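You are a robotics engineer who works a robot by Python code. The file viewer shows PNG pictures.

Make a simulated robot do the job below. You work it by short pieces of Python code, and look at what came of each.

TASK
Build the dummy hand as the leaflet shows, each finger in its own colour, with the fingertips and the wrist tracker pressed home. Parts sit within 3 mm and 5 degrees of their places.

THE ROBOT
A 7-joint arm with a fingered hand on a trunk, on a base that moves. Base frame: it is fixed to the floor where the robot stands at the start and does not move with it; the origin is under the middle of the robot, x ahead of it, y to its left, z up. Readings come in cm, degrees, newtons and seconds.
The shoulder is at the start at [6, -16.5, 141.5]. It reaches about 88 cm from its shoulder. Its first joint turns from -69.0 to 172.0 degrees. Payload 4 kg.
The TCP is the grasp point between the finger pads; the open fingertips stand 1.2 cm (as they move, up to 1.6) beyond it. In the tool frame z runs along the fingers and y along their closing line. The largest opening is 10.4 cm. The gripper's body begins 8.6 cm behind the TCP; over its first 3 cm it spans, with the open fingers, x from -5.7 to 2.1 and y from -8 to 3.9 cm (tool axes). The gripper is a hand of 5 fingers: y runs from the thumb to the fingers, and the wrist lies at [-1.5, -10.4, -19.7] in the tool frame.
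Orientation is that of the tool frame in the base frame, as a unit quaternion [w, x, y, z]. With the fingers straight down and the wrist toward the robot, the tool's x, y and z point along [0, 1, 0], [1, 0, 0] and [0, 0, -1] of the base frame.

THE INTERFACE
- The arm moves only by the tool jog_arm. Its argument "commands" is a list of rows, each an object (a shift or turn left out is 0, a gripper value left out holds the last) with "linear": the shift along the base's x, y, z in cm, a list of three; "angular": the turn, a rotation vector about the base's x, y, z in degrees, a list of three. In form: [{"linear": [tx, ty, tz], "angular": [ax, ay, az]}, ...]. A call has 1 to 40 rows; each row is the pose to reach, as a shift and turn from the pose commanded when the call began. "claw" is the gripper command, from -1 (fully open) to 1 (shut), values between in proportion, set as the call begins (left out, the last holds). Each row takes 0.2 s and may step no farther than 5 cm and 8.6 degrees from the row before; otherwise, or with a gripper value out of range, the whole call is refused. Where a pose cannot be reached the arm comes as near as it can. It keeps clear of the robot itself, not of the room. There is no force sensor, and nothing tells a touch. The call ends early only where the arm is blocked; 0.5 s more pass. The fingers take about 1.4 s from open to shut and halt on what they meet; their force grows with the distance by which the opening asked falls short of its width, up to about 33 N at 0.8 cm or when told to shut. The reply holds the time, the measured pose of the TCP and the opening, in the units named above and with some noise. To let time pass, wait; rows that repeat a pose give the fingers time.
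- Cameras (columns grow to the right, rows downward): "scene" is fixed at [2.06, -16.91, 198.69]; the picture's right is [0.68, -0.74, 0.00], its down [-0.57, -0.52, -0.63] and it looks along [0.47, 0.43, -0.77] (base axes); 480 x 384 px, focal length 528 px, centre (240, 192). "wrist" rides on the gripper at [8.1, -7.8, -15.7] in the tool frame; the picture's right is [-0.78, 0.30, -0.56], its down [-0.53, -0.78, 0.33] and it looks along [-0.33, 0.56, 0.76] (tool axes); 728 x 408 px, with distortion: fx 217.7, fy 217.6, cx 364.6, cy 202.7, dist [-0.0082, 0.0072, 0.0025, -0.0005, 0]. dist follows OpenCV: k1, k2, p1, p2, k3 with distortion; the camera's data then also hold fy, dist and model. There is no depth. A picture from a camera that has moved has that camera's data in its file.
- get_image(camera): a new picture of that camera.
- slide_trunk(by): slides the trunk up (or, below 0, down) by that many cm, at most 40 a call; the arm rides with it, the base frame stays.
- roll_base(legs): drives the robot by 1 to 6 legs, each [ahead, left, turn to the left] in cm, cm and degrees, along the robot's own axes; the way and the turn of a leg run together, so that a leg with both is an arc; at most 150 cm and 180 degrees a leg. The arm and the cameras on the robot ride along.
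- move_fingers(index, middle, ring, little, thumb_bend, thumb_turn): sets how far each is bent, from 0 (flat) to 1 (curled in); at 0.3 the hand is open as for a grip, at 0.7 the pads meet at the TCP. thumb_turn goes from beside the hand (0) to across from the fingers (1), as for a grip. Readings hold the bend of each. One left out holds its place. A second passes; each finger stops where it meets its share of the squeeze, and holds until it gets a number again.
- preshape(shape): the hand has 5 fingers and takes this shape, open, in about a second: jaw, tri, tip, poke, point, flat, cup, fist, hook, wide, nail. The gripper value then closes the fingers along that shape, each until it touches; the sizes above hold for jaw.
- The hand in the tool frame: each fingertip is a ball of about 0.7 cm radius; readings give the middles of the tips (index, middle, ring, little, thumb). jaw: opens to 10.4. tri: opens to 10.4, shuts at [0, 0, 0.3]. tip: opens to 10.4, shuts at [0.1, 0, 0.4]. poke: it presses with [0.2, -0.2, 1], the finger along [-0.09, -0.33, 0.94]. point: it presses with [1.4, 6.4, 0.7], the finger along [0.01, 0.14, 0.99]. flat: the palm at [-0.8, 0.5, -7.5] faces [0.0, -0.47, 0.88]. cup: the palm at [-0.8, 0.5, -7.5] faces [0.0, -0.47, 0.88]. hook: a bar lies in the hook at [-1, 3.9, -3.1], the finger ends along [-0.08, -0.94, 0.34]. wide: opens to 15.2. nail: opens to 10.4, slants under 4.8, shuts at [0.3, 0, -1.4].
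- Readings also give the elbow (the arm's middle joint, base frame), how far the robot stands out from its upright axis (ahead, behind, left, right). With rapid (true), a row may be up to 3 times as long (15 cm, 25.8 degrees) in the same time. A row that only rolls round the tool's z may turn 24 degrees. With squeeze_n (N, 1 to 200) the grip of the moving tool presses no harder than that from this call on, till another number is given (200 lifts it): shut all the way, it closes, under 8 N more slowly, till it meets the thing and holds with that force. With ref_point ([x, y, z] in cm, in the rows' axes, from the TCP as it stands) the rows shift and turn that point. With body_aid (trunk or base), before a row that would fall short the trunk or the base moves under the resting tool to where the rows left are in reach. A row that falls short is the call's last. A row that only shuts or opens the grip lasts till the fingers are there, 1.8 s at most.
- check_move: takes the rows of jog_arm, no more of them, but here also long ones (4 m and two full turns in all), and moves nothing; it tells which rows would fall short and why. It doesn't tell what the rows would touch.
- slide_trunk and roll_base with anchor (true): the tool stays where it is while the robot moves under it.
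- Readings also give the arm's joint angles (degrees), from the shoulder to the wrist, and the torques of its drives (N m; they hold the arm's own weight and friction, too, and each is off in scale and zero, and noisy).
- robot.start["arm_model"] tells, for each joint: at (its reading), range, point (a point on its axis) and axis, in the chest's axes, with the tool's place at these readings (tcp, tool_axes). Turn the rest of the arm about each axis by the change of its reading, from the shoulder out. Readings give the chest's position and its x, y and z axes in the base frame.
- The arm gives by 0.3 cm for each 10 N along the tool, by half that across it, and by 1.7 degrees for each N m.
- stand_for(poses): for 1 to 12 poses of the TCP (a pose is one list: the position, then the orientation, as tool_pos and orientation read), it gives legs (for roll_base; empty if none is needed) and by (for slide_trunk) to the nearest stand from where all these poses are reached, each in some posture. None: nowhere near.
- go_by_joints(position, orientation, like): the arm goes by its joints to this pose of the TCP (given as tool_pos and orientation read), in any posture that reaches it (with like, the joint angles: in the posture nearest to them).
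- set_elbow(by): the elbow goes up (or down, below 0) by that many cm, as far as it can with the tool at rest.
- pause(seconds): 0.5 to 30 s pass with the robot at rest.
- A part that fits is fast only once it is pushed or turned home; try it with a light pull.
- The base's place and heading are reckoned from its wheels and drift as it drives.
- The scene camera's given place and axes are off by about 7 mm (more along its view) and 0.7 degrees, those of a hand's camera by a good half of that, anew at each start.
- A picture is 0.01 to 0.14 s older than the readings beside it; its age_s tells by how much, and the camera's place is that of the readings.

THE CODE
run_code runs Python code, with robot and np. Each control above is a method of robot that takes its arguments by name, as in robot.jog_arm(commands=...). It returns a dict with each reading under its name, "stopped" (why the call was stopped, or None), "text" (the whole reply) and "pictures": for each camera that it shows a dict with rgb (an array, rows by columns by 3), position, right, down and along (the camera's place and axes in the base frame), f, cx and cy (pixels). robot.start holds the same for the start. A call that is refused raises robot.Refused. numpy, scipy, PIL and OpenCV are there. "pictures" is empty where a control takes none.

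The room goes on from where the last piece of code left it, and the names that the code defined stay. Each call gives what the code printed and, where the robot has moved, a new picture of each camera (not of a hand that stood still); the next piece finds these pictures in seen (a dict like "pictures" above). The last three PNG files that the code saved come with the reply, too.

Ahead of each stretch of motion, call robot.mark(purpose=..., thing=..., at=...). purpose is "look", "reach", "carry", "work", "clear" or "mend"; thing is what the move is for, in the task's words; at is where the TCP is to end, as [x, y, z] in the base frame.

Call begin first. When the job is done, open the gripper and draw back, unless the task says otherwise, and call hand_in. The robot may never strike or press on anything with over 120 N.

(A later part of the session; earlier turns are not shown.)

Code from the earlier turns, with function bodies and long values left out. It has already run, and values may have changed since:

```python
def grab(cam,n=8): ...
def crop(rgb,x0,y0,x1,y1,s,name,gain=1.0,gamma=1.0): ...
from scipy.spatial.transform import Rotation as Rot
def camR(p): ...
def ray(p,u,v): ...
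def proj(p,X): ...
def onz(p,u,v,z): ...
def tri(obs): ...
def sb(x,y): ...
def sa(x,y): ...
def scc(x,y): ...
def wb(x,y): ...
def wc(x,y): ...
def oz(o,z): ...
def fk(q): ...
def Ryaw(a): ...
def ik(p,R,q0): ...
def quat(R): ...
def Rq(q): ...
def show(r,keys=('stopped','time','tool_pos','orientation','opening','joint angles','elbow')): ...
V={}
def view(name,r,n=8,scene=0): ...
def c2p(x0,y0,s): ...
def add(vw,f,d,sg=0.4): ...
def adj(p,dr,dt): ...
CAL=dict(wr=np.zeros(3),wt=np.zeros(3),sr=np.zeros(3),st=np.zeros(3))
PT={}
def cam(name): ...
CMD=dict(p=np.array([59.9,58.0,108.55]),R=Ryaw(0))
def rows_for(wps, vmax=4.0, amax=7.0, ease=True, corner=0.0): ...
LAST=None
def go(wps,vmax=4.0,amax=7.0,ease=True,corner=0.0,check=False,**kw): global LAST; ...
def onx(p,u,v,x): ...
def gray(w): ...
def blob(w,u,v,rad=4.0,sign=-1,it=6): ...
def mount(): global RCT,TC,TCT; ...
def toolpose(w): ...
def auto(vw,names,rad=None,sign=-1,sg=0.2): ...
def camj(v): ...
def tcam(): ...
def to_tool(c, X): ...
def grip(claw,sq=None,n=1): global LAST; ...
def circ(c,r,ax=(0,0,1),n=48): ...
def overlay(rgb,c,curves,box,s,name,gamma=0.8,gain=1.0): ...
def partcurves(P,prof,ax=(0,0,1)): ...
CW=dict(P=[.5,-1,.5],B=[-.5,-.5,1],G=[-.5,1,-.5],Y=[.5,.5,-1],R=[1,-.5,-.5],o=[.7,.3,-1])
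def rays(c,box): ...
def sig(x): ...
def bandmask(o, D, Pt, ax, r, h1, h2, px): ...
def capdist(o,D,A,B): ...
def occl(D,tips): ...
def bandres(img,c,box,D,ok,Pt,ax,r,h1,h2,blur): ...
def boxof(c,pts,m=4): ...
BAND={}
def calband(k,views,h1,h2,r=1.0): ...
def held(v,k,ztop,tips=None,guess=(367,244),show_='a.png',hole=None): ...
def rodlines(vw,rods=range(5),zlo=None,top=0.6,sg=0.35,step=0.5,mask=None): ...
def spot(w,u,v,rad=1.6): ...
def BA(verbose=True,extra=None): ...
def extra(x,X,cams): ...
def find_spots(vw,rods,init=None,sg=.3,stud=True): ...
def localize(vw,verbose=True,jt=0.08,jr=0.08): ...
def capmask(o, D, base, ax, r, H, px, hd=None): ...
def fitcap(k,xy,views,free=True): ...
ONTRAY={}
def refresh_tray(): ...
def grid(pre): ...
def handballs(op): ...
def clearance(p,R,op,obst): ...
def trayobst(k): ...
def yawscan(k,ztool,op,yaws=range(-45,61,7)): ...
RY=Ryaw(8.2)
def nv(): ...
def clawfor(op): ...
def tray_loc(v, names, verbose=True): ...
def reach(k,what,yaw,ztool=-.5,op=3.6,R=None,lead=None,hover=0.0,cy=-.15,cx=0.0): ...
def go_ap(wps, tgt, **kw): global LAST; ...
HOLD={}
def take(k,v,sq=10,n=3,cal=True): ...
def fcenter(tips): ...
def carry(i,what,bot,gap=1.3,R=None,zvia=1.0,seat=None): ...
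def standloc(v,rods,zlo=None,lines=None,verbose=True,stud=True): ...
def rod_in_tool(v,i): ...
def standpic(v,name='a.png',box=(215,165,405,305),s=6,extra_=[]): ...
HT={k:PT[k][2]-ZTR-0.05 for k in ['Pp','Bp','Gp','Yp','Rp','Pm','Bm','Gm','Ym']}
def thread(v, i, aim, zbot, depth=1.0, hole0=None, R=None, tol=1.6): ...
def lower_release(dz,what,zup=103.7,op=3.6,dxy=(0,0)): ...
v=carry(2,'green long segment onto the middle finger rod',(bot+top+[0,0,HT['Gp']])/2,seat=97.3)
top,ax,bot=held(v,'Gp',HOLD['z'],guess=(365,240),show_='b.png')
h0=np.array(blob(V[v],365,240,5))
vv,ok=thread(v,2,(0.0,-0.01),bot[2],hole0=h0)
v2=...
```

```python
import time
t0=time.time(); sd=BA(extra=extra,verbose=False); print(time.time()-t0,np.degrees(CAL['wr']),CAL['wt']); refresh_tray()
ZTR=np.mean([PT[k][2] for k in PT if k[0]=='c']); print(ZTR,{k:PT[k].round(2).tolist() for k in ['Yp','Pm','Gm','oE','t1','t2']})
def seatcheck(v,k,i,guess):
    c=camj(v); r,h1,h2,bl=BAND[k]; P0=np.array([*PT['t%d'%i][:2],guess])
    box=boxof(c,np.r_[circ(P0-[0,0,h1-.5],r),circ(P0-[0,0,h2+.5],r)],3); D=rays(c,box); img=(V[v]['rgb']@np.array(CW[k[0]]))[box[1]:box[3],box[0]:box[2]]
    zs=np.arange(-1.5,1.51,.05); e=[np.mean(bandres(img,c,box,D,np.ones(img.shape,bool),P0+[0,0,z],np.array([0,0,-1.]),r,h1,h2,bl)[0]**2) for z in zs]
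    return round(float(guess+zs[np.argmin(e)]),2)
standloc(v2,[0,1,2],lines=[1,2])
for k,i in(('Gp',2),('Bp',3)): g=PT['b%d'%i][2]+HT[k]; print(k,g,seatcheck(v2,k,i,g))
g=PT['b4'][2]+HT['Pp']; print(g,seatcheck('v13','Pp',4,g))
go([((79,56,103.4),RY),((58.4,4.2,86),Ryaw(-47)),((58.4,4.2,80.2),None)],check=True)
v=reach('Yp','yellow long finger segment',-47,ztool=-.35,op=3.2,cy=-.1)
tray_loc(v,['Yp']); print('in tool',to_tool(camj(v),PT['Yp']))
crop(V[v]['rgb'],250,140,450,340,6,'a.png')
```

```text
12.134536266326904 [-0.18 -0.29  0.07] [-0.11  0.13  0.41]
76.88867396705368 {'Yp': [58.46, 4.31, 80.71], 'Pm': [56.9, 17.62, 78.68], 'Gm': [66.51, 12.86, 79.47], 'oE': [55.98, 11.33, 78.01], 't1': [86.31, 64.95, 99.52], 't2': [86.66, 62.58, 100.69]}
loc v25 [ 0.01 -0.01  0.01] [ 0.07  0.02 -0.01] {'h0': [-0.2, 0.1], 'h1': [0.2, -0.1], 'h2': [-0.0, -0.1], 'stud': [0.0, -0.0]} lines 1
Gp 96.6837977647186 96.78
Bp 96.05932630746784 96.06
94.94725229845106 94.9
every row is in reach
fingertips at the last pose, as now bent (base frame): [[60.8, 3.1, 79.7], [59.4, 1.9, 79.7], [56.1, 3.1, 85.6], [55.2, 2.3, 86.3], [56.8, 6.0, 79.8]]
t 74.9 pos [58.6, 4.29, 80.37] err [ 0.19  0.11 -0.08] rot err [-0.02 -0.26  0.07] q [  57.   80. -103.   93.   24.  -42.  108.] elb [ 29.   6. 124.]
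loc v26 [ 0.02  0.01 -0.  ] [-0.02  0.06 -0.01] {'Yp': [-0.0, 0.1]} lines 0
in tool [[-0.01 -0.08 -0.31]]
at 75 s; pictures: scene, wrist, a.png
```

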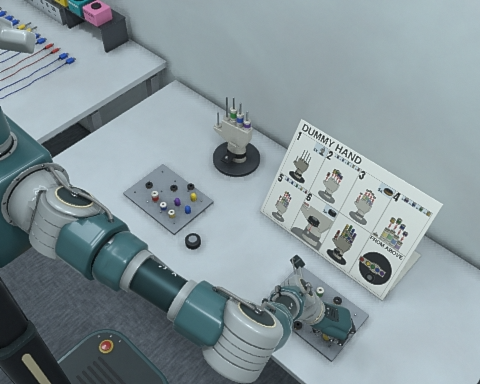

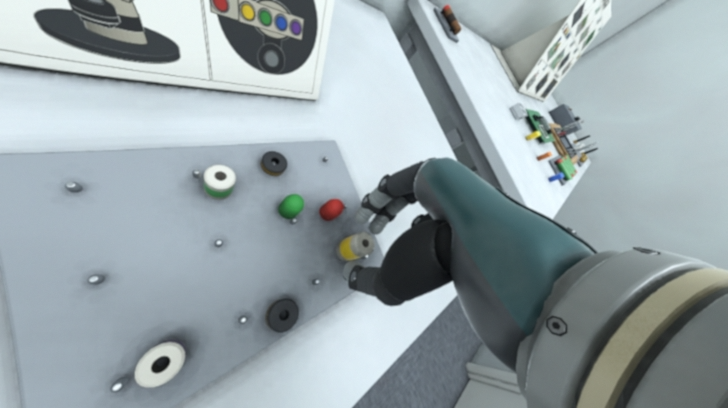

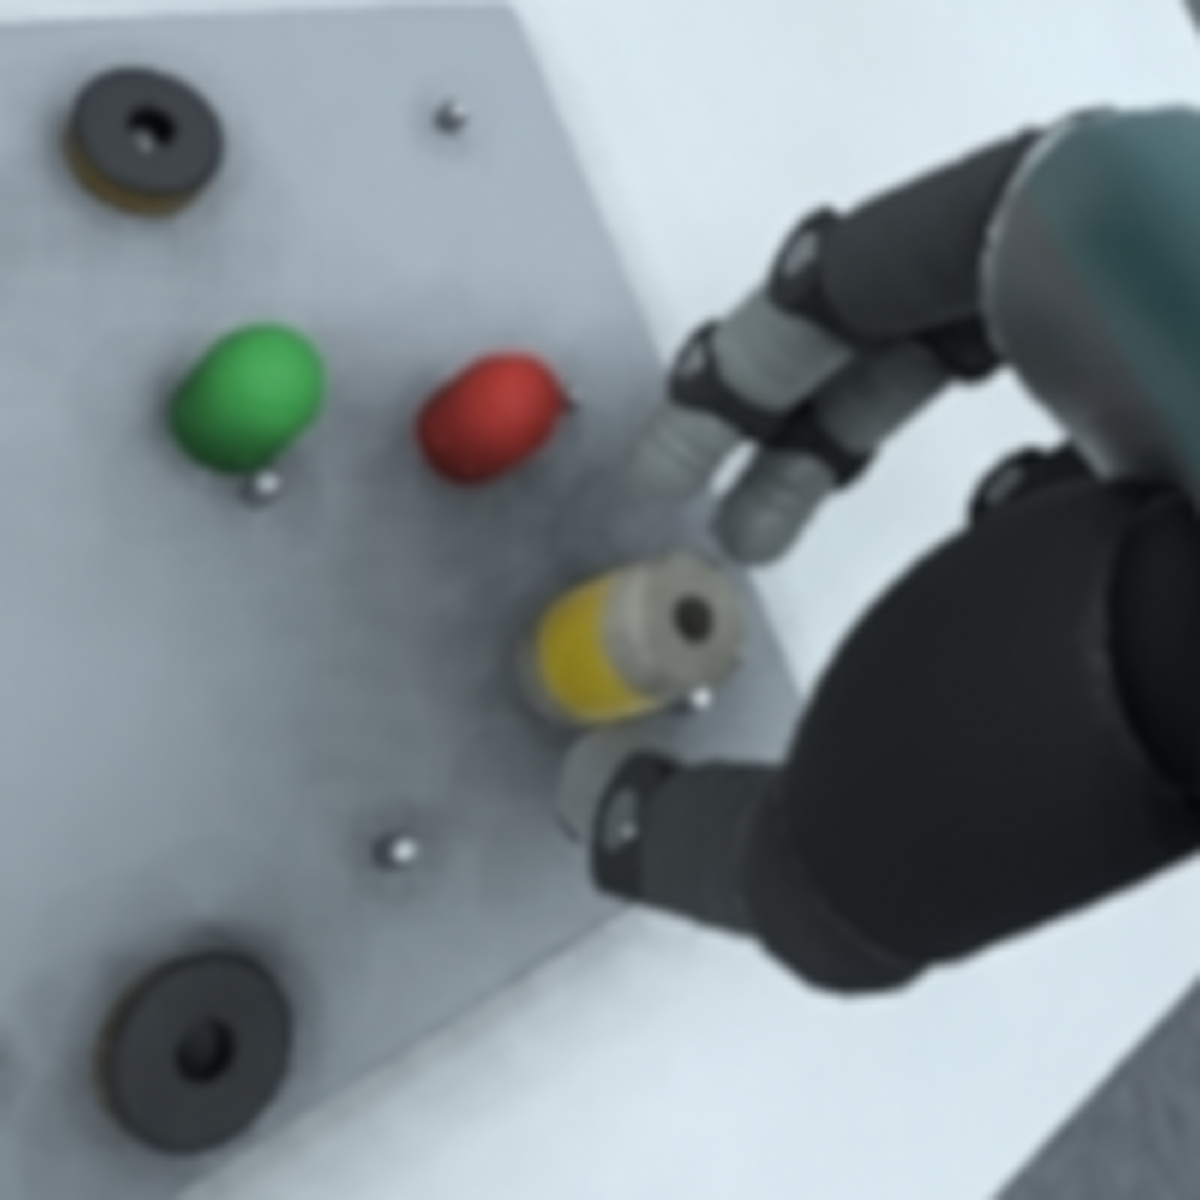

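```python
tray_loc(v,['Gm','Pm']); print('in tool',to_tool(camj(v),PT['Yp'])); vY=v
HT={k:PT[k][2]-ZTR-0.05 for k in ['Pp','Bp','Gp','Yp','Rp','Pm','Bm','Gm','Ym']}
v2=take('Yp',v); print(fcenter(LAST['fingertips'])); top,ax,bot=held(v2,'Yp',HOLD['z'],guess=(365,242),show_=None)
v=carry(1,'yellow long segment onto the index rod',(bot+top+[0,0,HT['Yp']])/2,gap=2.0,seat=98.2)
top,ax,bot=held(v,'Yp',HOLD['z'],guess=(365,242),show_='b.png'); standloc(v,[0,1],lines=[0,1,2]); print('rod',rod_in_tool(v,1)); standpic(v,box=(235,195,405,335),s=7)
```

```text
loc v26 [ 0.01 -0.01 -0.  ] [-0.04  0.05 -0.  ] {'Yp': [0.2, 0.2], 'Gm': [-0.2, 0.1], 'Pm': [-0.0, -0.2]} lines 0
in tool [[-0.03 -0.09 -0.32]]
Yp ['v26'] [0.95 0.99 2.76 1.6 ] rms 4.819315654390525
t 76.6 None open 1.14 tips [[0.86, 1.21, 0.45], [-0.86, 1.02, 0.39], [0.17, -1.5, 0.31]] [58.56, 4.25, 80.37]
[ 0.13 -0.05  1.45]
v27 hole px [364.31 242.12] top [ 0.08 -0.06 -0.32] tilt deg [ 0.8  -0.71] bottom [ 0.13 -0.11  3.44] rms 4.5
t 81.7 pos [86.5, 64.79, 105.1] err [ 0.22 -0.03 -0.04] rot err [ 0.16  0.01 -0.01] q [ 85.   7. -86.  60.  56. -65.  52.] elb [ 55.  37. 125.]
tips [[0.84, 1.08, 0.47], [-0.86, 1.02, 0.39], [-0.03, -1.44, 0.28]] [ 0.03 -0.05  1.39]
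v28 hole px [364.62 242.32] top [ 0.05 -0.06 -0.32] tilt deg [ 0.61 -1.25] bottom [ 0.09 -0.14  3.44] rms 4.6
loc v28 [-0.04 -0.02  0.02] [ 0.01 -0.12  0.08] {'h0': [0.3, 0.3], 'h1': [-0.2, -0.2], 'stud': [0.0, -0.1]} lines 2
rod [ 0.13 -0.11  5.4 ]
at 82 s; pictures: scene, wrist, b.png, a.png
```

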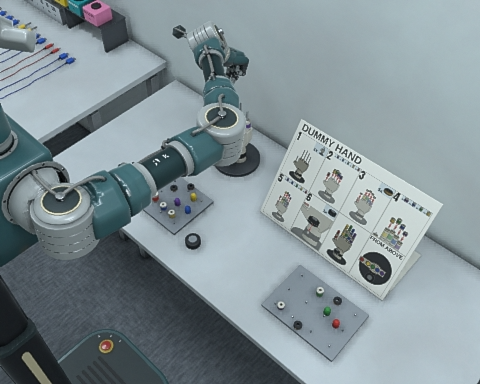

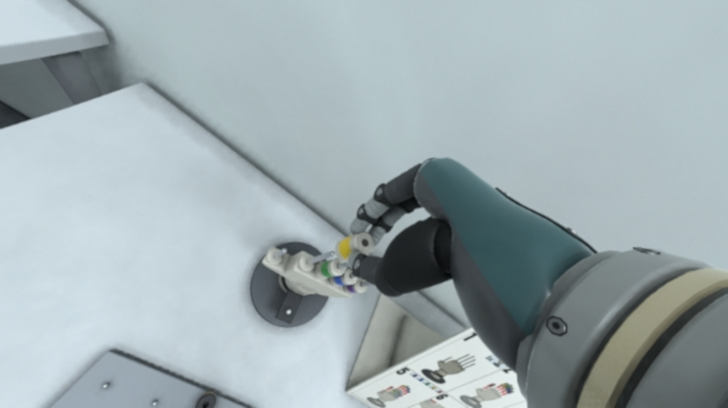

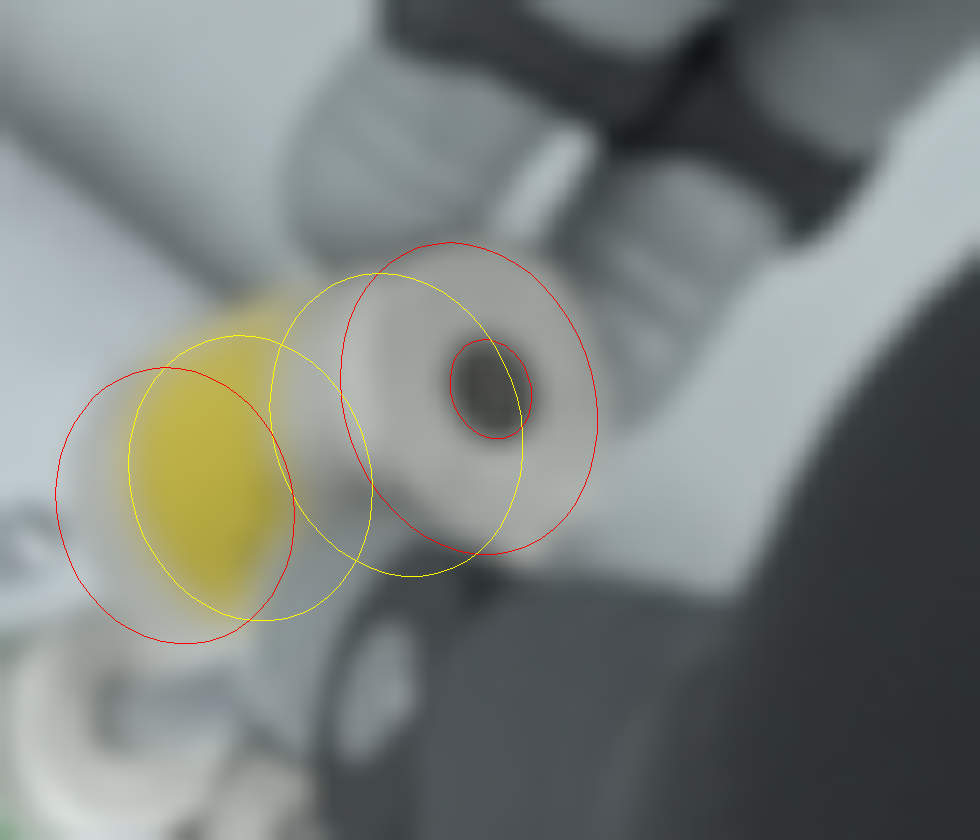

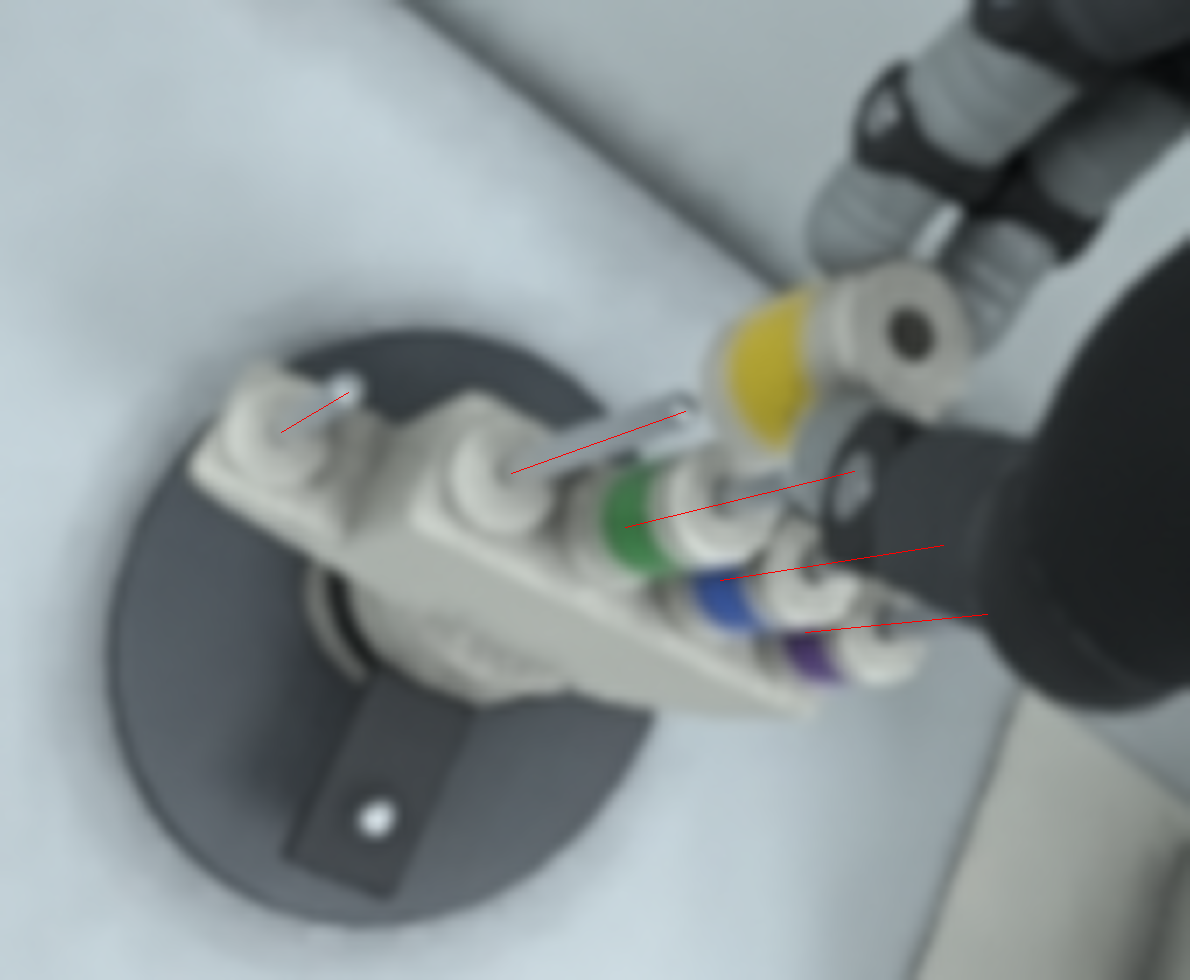

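```python
h0=np.array(blob(V[v],365,242,5))
vv,ok=thread(v,1,.75*bot+.25*top,bot[2],hole0=h0)
crop(V[vv]['rgb'],270,180,420,300,6,'a.png')
if ok:
    v1,v2=lower_release(CMD['p'][2]-98.3,'yellow long segment',op=3.4)
    crop(V[v1]['rgb'],270,180,420,300,6,'b.png'); crop(V[v2]['rgb'],235,195,405,335,6,'c.png')
    standloc(v2,[0,1],lines=[1]); g=PT['b1'][2]+HT['Yp']; print(g,seatcheck(v2,'Yp',1,g))
```

```text
corr [ 0.01  0.05 -1.96]
t 83.2 pos [86.37, 64.95, 102.14] err [ 0.08  0.07 -0.04] rot err [ 0.16  0.01 -0.01] q [ 83.   6. -88.  59.  54. -62.  54.] elb [ 55.  37. 124.]
hole shift [0.03 0.01]
tips [[0.84, 1.08, 0.47], [-0.86, 1.02, 0.39], [-0.03, -1.44, 0.28]] [30.88, 0.05, 6.88, -0.08, -0.44, 0.39, 0.05]
t 84.7 pos [86.51, 65.02, 98.28] err [ 0.22  0.14 -0.02] rot err [ 0.17 -0.15 -0.01] q [ 79.   6. -89.  57.  52. -59.  54.] elb [ 55.  38. 122.]
tips [[0.84, 1.08, 0.47], [-0.86, 1.02, 0.39], [-0.03, -1.44, 0.28]]
t 86.4 None open 3.31 tips [[0.95, 2.4, 0.35], [-0.8, 2.49, 0.43], [-0.02, -2.46, 0.26]] [86.53, 64.98, 98.28]
t 87.7 pos [86.37, 64.87, 103.73] err [ 0.08 -0.01  0.03] rot err [ 0.16  0.01 -0.01] q [ 84.   6. -88.  60.  56. -64.  53.] elb [ 55.  37. 125.]
loc v31 [-0.01 -0.03  0.  ] [ 0.07  0.   -0.01] {'h0': [-0.3, -0.3], 'h1': [0.1, -0.3], 'stud': [0.1, -0.3]} lines 3
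96.08350019434518 95.53
at 88 s; pictures: scene, wrist, a.png, b.png, c.png
```

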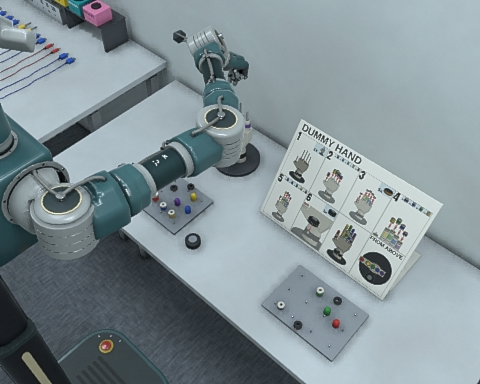

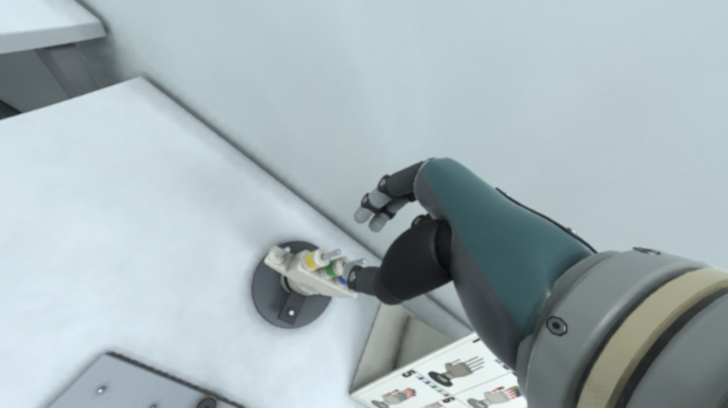

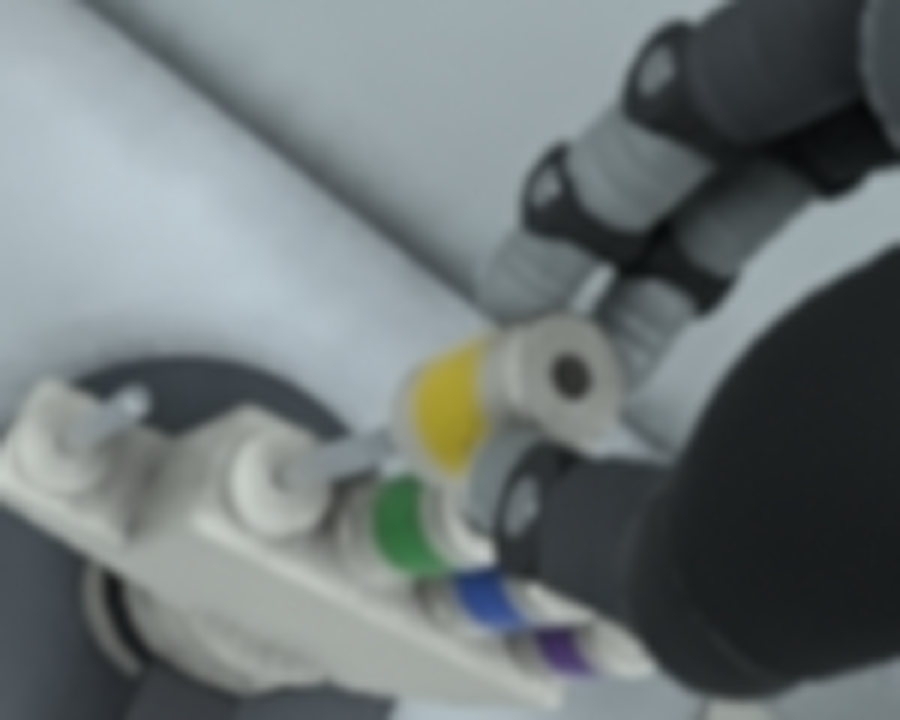

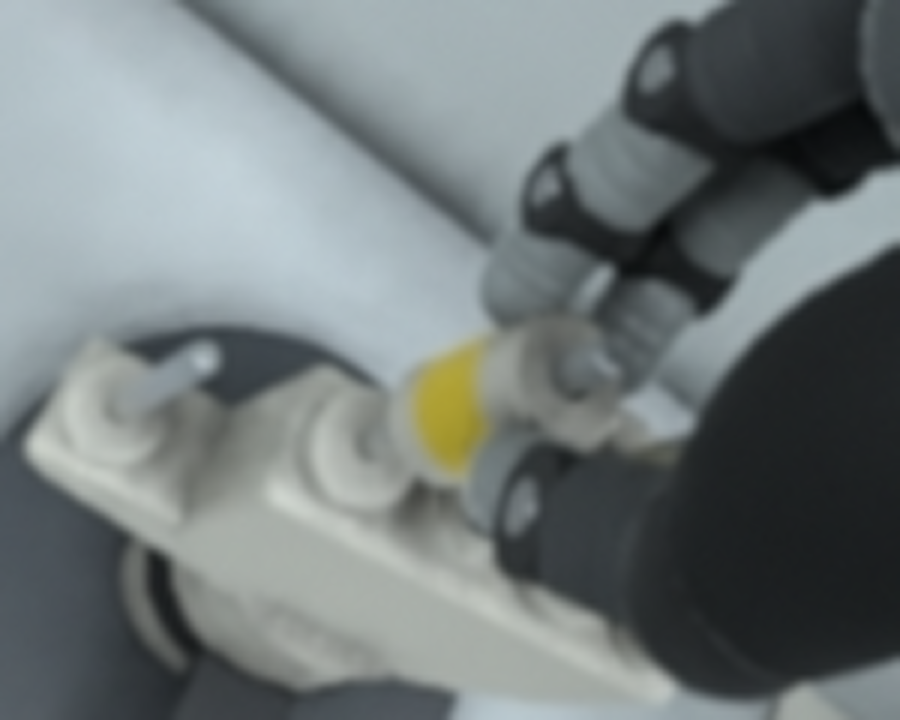

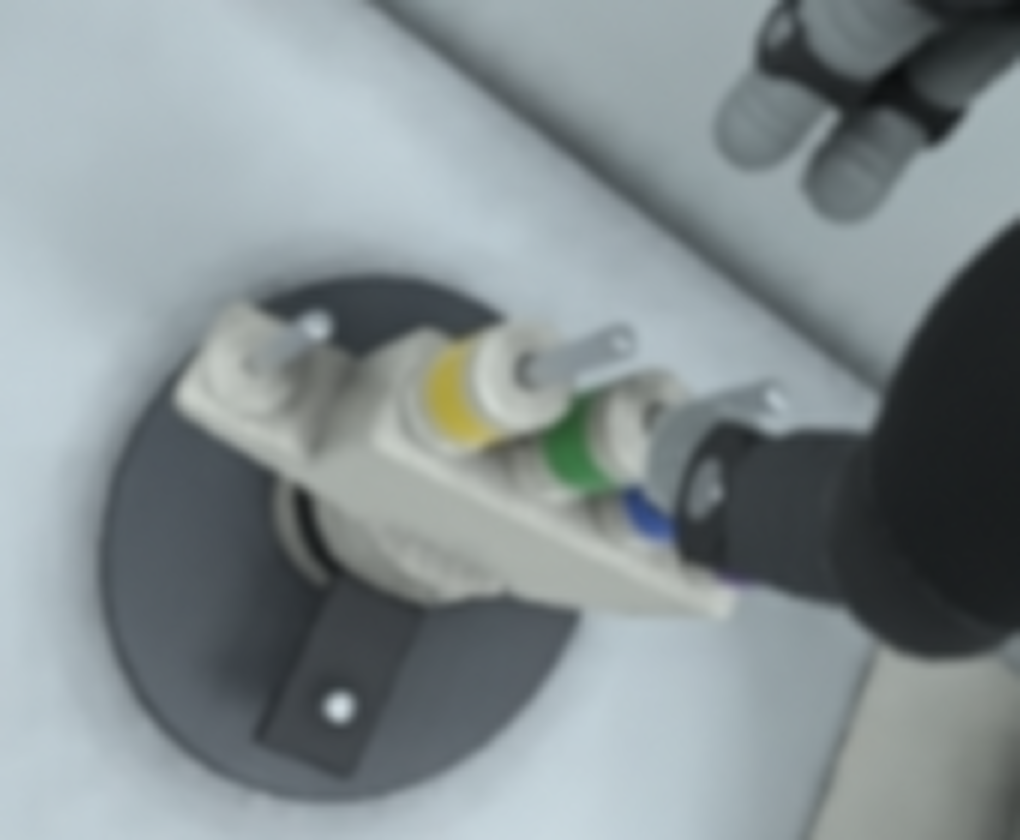

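```python
def stackcurves(k,i,z):
    r,h1,h2,_=BAND[k]; P0=np.array([*PT['t%d'%i][:2],z]); return [(circ(P0-[0,0,h],rr),col) for h,rr,col in [(0,.33,'red'),(.2,1.0,'red'),(h1,r,'blue'),(h2,r,'blue')]]
cu=stackcurves('Yp',1,96.08)+stackcurves('Gp',2,96.7)
overlay(V[v2]['rgb'],camj(v2),cu,(290,235,360,290),16,'a.png',gamma=1.3)
cu=[(circ(PT['b%d'%i],1.05),'red') for i in range(5)]
overlay(V['v9']['rgb'],camj('v9'),cu,(225,140,335,205),11,'b.png',gamma=1.5)
s=grab('scene',8); crop(s['rgb'],195,85,270,160,12,'c.png')
for i in range(5): print(PT['b%d'%i],PT['t%d'%i])
```

```text
[85.87 68.2  87.18] [85.87 68.2  92.03]
[86.31 64.94 92.32] [86.31 64.95 99.52]
[86.66 62.58 92.56] [ 86.66  62.58 100.69]
[87.03 60.22 92.22] [87.02 60.22 99.81]
[87.35 57.87 91.77] [87.35 57.87 97.97]
at 88 s; pictures: a.png, b.png, c.png
```

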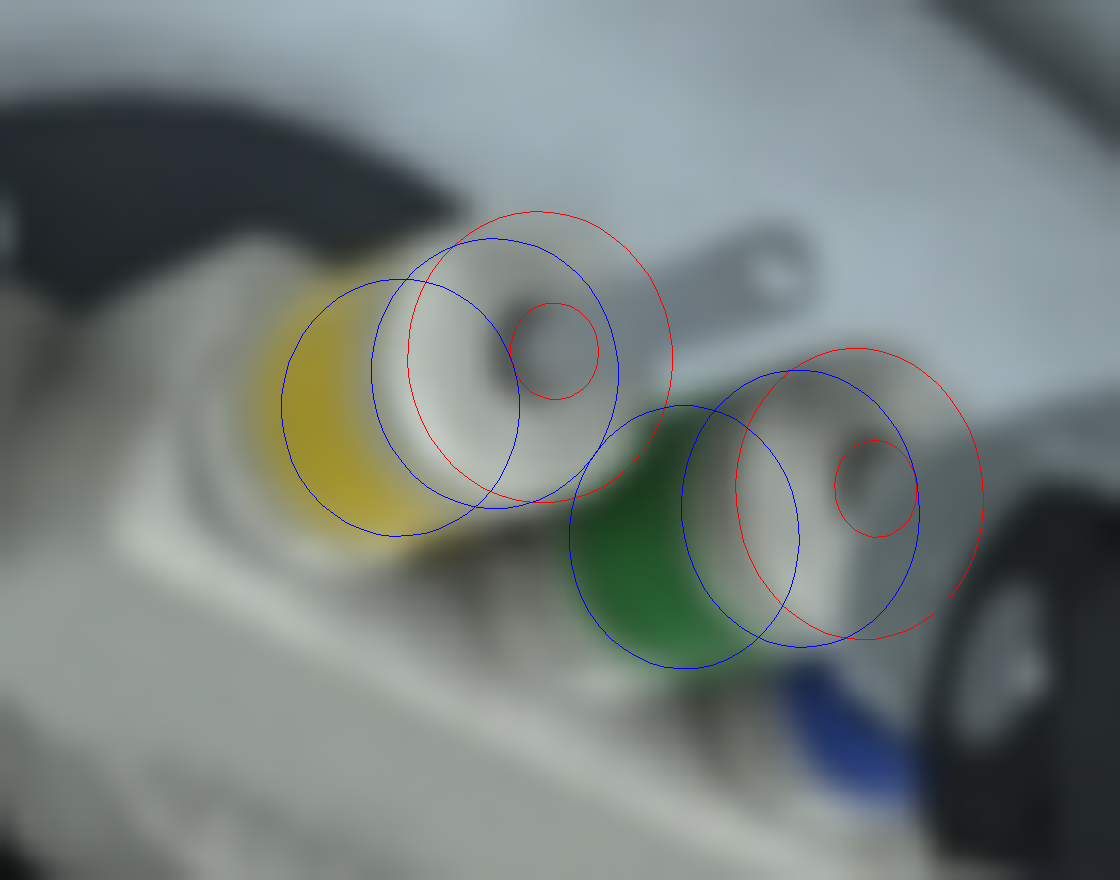

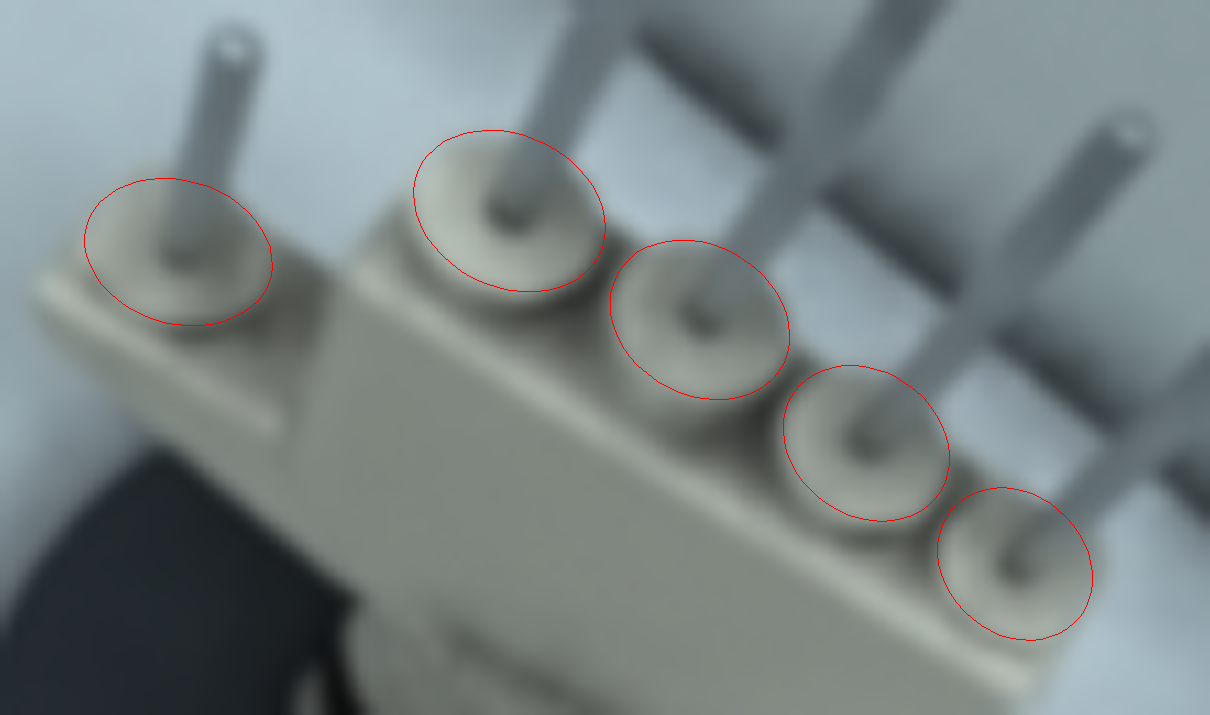

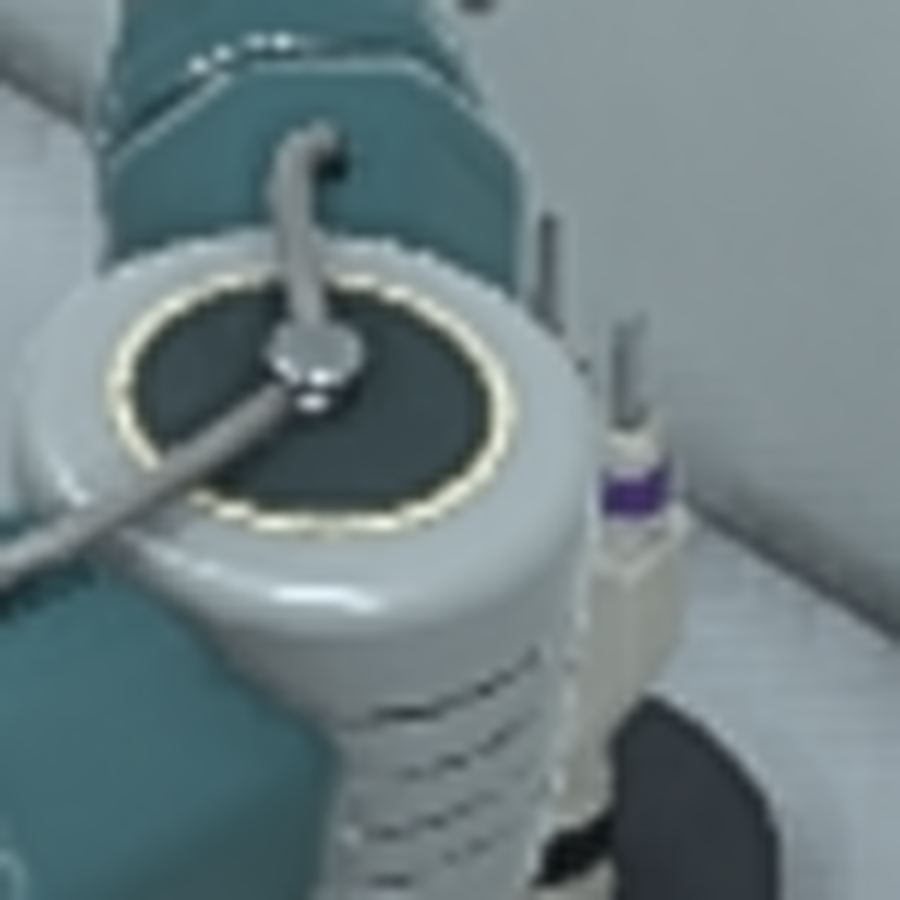

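```python
t=tcam()
print('thumb IP',onx(t,352.3,279.5,.95),'MCP',[onx(t,398,272,x) for x in(-.5,0.3)],'meta',[onx(t,420,255,x) for x in(-.5,.3)])
SHAPE='tri'
def handballs(op,shape=None,op2=None):
    shape=shape or SHAPE; B=[]
    def seg(a,b,ra,rb,n=6):
        for t in np.linspace(0,1,n): B.append((*(np.array(a)*(1-t)+np.array(b)*t),ra*(1-t)+rb*t))
    def fing(x,op,dz=0,dz2=0):
        yf=op/2+.7; tip=(x,yf,.4+dz); dip=(x,yf+1.5-0.16*op,-.8+dz); pip=(x,2.9+.2*op,-3.5+dz2)
        seg(tip,dip,.72,.78); seg(dip,pip,.78,.85); seg(pip,(x,2.3,-7.5+dz2),.9,1.0)
    yt=-(op/2+.83)
    for x in ((.88,-.88) if shape=='tri' else (.6,-1.1)): fing(x,op)
    th=(0,yt,.3); ip=(.1,yt-.9,-1.6); seg(th,ip,.85,.95); seg(ip,(.1,-3.3,-4.5),.95,1.3); seg((.1,-3.3,-4.5),(-.2,-3.2,-8),1.6,1.9)
    if shape=='tri':
        for x,dz in((-2.55,0),(-4.1,-.8)):
            seg((x,2.3,-7.5+dz),(x,2.2,-4.2+dz),.9,.88); seg((x,2.2,-4.2+dz),(x,-.45,-3.85+dz),.85,.78); seg((x,-.45,-3.85+dz),(x,-.75,-5.5+dz),.75,.7)
    else:
        o2=op if op2 is None else op2; fing(-2.72,o2+.2,-.4,-.2); fing(-4.25,o2+.4,-1.6,-1)
    for x in np.linspace(-4.3,.9,5):
        for y in (-4.5,-3,-1.5,0,1.5): B.append((x,y,-7.5+.534*(y-.5)-1.7,1.5))
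    return np.array(B)
def clearance(p,R,op,obst,shape=None,op2=None):
    B=handballs(op,shape,op2); C=B[:,:3]@R.T+p; best=(9,None)
    for k,(x,y,r,zt) in obst.items():
        dr=np.maximum(np.hypot(C[:,0]-x,C[:,1]-y)-r,0); dz=np.maximum(C[:,2]-zt,0); d=(np.hypot(dr,dz)-B[:,3])
        if d.min()<best[0]: best=(round(float(d.min()),2),k,B[d.argmin(),:3].round(1).tolist())
    return best
TOP={0:87.15,1:95.9,2:96.7,3:96.05,4:94.95}
UROW=np.r_[(PT['t1']-PT['t4'])[:2],0]; UROW/=np.linalg.norm(UROW); NROW=np.array([UROW[1],-UROW[0],0])
def standobst(skip,top=None):
    top=top or TOP; o={}
    for i in range(5):
        T=PT['t%d'%i]
        if i!=skip: o['rod%d'%i]=(T[0],T[1],.28,T[2]+.15); o['stack%d'%i]=(T[0],T[1],1.1,top[i])
    for j,a in enumerate(np.arange(-8,1.01,.5)):
        for b in(-1.1,0,1.1): q=PT['t1']+UROW*a+NROW*b; o['palm%d_%g'%(j,b)]=(q[0],q[1],.5,91.6)
    return o
def Rtilt(yaw,th): return Ryaw(yaw)@Rot.from_euler('y',th,degrees=True).as_matrix()
print(Rtilt(0,10)@[0,0,-1])
for yaw in (25,33,40,48):
  for th in (0,6,12):
    R=Rtilt(yaw,-th) if (Rtilt(0,-10)@[0,0,-1])[1]>0 else Rtilt(yaw,th)
    out=[]
    for z,top in((91.4,TOP),(92.0,TOP),(92.7,{**TOP,1:99,2:100.1,3:99.2,4:97.6})):
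        p=np.array([*PT['t0'][:2],z])-R@[-.2,-.1,0]
        out.append(min(clearance(p,R,op,standobst(0,top),'jaw',o2) for op,o2 in((1.3,0),(3.2,3.2))))
    print(yaw,th,out)
```

```text
thumb IP [ 0.95 -3.78 -2.03] MCP [array([-0.5 , -2.87, -4.75]), array([ 0.3 , -3.32, -5.74])] meta [array([-0.5 , -1.98, -6.4 ]), array([ 0.3 , -2.52, -7.23])]
[ 0.   -0.17  0.98]
25 0 [(-0.68, 'palm18_1.1', [-2.7, 0.8, 0.0]), (-0.32, 'palm18_1.1', [-2.7, 0.8, 0.0]), (0.16, 'stack1', [-2.7, 0.8, 0.0])]
25 6 [(-0.65, 'palm18_1.1', [-2.7, 0.8, 0.0]), (-0.06, 'palm18_1.1', [-2.7, 0.8, 0.0]), (0.16, 'stack1', [-2.7, 0.8, 0.0])]
25 12 [(-0.39, 'palm18_1.1', [-2.7, 0.8, 0.0]), (0.18, 'stack1', [-2.7, 0.8, 0.0]), (0.18, 'stack1', [-2.7, 0.8, 0.0])]
33 0 [(-0.33, 'palm18_1.1', [-2.7, 0.8, 0.0]), (-0.16, 'palm18_1.1', [-2.7, 0.8, 0.0]), (0.45, 'palm18_1.1', [-2.7, 0.8, 0.0])]
33 6 [(-0.33, 'palm18_1.1', [-2.7, 0.8, 0.0]), (0.05, 'palm18_1.1', [-2.7, 0.8, 0.0]), (0.53, 'stack1', [-2.7, 0.8, 0.0])]
33 12 [(-0.21, 'palm18_1.1', [-2.7, 0.8, 0.0]), (0.28, 'palm18_1.1', [-2.7, 0.8, 0.0]), (0.54, 'stack1', [-2.7, 0.8, 0.0])]
40 0 [(-0.02, 'palm18_1.1', [-2.7, 0.8, 0.0]), (0.08, 'palm18_1.1', [-2.7, 0.8, 0.0]), (0.35, 'stack1', [-0.1, -3.2, -6.6])]
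40 6 [(-0.02, 'palm18_1.1', [-2.7, 0.8, 0.0]), (0.17, 'palm18_-1.1', [0.0, -2.4, 0.3]), (0.43, 'palm18_-1.1', [0.0, -2.4, 0.3])]
40 12 [(0.05, 'palm18_1.1', [-2.7, 0.8, 0.0]), (0.14, 'palm18_-1.1', [0.0, -2.4, 0.3]), (0.4, 'palm18_-1.1', [0.0, -2.4, 0.3])]
48 0 [(-0.12, 'palm18_-1.1', [0.0, -2.4, 0.3]), (-0.11, 'palm18_-1.1', [0.0, -2.4, 0.3]), (-0.04, 'stack1', [-0.1, -3.2, -6.6])]
48 6 [(-0.15, 'palm18_-1.1', [0.0, -2.4, 0.3]), (-0.15, 'palm18_-1.1', [0.0, -2.4, 0.3]), (0.2, 'palm18_-1.1', [0.0, -2.4, 0.3])]
48 12 [(-0.19, 'palm18_-1.1', [0.0, -2.4, 0.3]), (-0.18, 'palm18_-1.1', [0.0, -2.4, 0.3]), (0.16, 'palm18_-1.1', [0.0, -2.4, 0.3])]
at 88 s; pictures: none, as the robot has not moved
```

```python
def yawscan(k,ztool,op,yaws=range(-45,61,7),shape='tri',th=0,cx=0):
    x,y,r,zt=ONTRAY[k]; out=[]
    for a in yaws:
        R=Rtilt(a,th); p=np.array([x,y,zt+ztool])-R@[cx,-.1,0]
        c=min(clearance(p,R,op,trayobst(k),shape),clearance(p,R,1.3,trayobst(k),shape,0)); out.append((a,c[0],c[1]))
    print(k,out)
yawscan('Rp',-.35,3.4,[-20,-10,0,10,20,30,36,45,60],'jaw',-8,-.2)
RT=Rtilt(36,-8)
go([((79,65,103.4),RY),((58,66.6,86),RT),((58,66.6,80.2),None)],check=True)
```

```text
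Rp [(-20, 0.61, 'Bm'), (-10, 0.74, 'Bm'), (0, 0.98, 'Bm'), (10, 1.31, 'Bm'), (20, 1.55, 'd11'), (30, 1.67, 'd11'), (36, 1.55, 'Bm'), (45, 1.19, 'Bm'), (60, 0.63, 'Bm')]
every row is in reach
fingertips at the last pose, as now bent (base frame): [[59.6, 68.7, 79.6], [60.6, 67.4, 79.9], [58.5, 64.8, 85.9], [59.0, 64.0, 86.8], [56.1, 65.1, 79.9]]
at 88 s; pictures: scene, wrist
```

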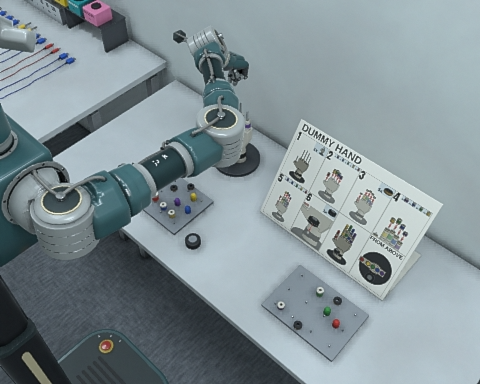

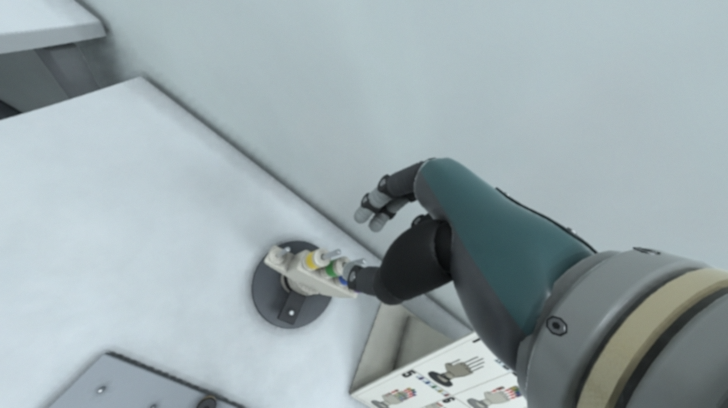

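```python
robot.mark(purpose='reach',thing='red long finger segment',at=[58,66.6,80.1])
r=go([((79,64.5,103),RY),((68,63.5,95),Rtilt(12,-3))],corner=.6)
r=robot.preshape(shape='jaw'); SHAPE='jaw'; print(r['fingertips'])
vs=nv(); view(vs,r,n=8)
standloc(vs,[0,1,2,3,4],zlo={1:96.8,2:97.5,3:97,4:96},lines=[0,1,2,3,4])
for k,i in(('Yp',1),('Gp',2),('Bp',3),('Pp',4)): g=PT['b%d'%i][2]+HT[k]; print(k,round(g,2),seatcheck(vs,k,i,g))
b=boxof(camj(vs),[PT['t0'],PT['b0'],PT['t2'],PT['t4'],PT['b4'],PT['stud']],20); print(b)
crop(V[vs]['rgb'],*b,9,'a.png',gamma=1.2)
v=reach('Rp','red long finger segment',36,ztool=-.35,op=3.4,R=RT,cy=-.1,cx=-.2)
tray_loc(v,['Rp','oA']); print('in tool',to_tool(camj(v),PT['Rp']),LAST['fingertips'])
crop(V[v]['rgb'],250,140,450,340,6,'b.png')
```

```text
t 89.5 pos [68.12, 63.42, 94.82] err [ 0.12 -0.08 -0.18] rot err [-0.24 -0.2   0.02] q [ 76.  19. -97. 103.  37. -76.  80.] elb [ 53.  30. 120.]
[[0.6, 5.82, 0.34], [-1.13, 5.76, 0.43], [-2.76, 5.23, 0.11], [-4.26, 4.57, -1.4], [0.05, -5.99, 0.14]]
loc v32 [-0.   -0.02  0.  ] [ 0.03 -0.    0.02] {'stud': [0.1, -0.0]} lines 20
Yp 96.08 95.88
Gp 96.72 96.72
Bp 96.08 95.93
Pp 94.93 93.43
(342, 102, 486, 227)
t 98.2 pos [57.81, 66.74, 80.03] err [ 0.08  0.03 -0.06] rot err [ 0.13  0.08 -0.  ] q [  64.   15. -113.  101.   16.  -63.   77.] elb [ 51.  32. 113.]
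loc v33 [-0.01 -0.04 -0.01] [ 0.14 -0.03 -0.02] {'Rp': [-0.1, 0.1], 'oA': [0.3, -0.2]} lines 0
in tool [[-0.1  -0.01 -0.32]] [[0.61, 2.35, 0.34], [-1.11, 2.35, 0.41], [-2.71, 2.53, 0.0], [-4.2, 2.72, -1.22], [-0.01, -2.45, 0.24]]
at 98 s; pictures: scene, wrist, a.png, b.png
```

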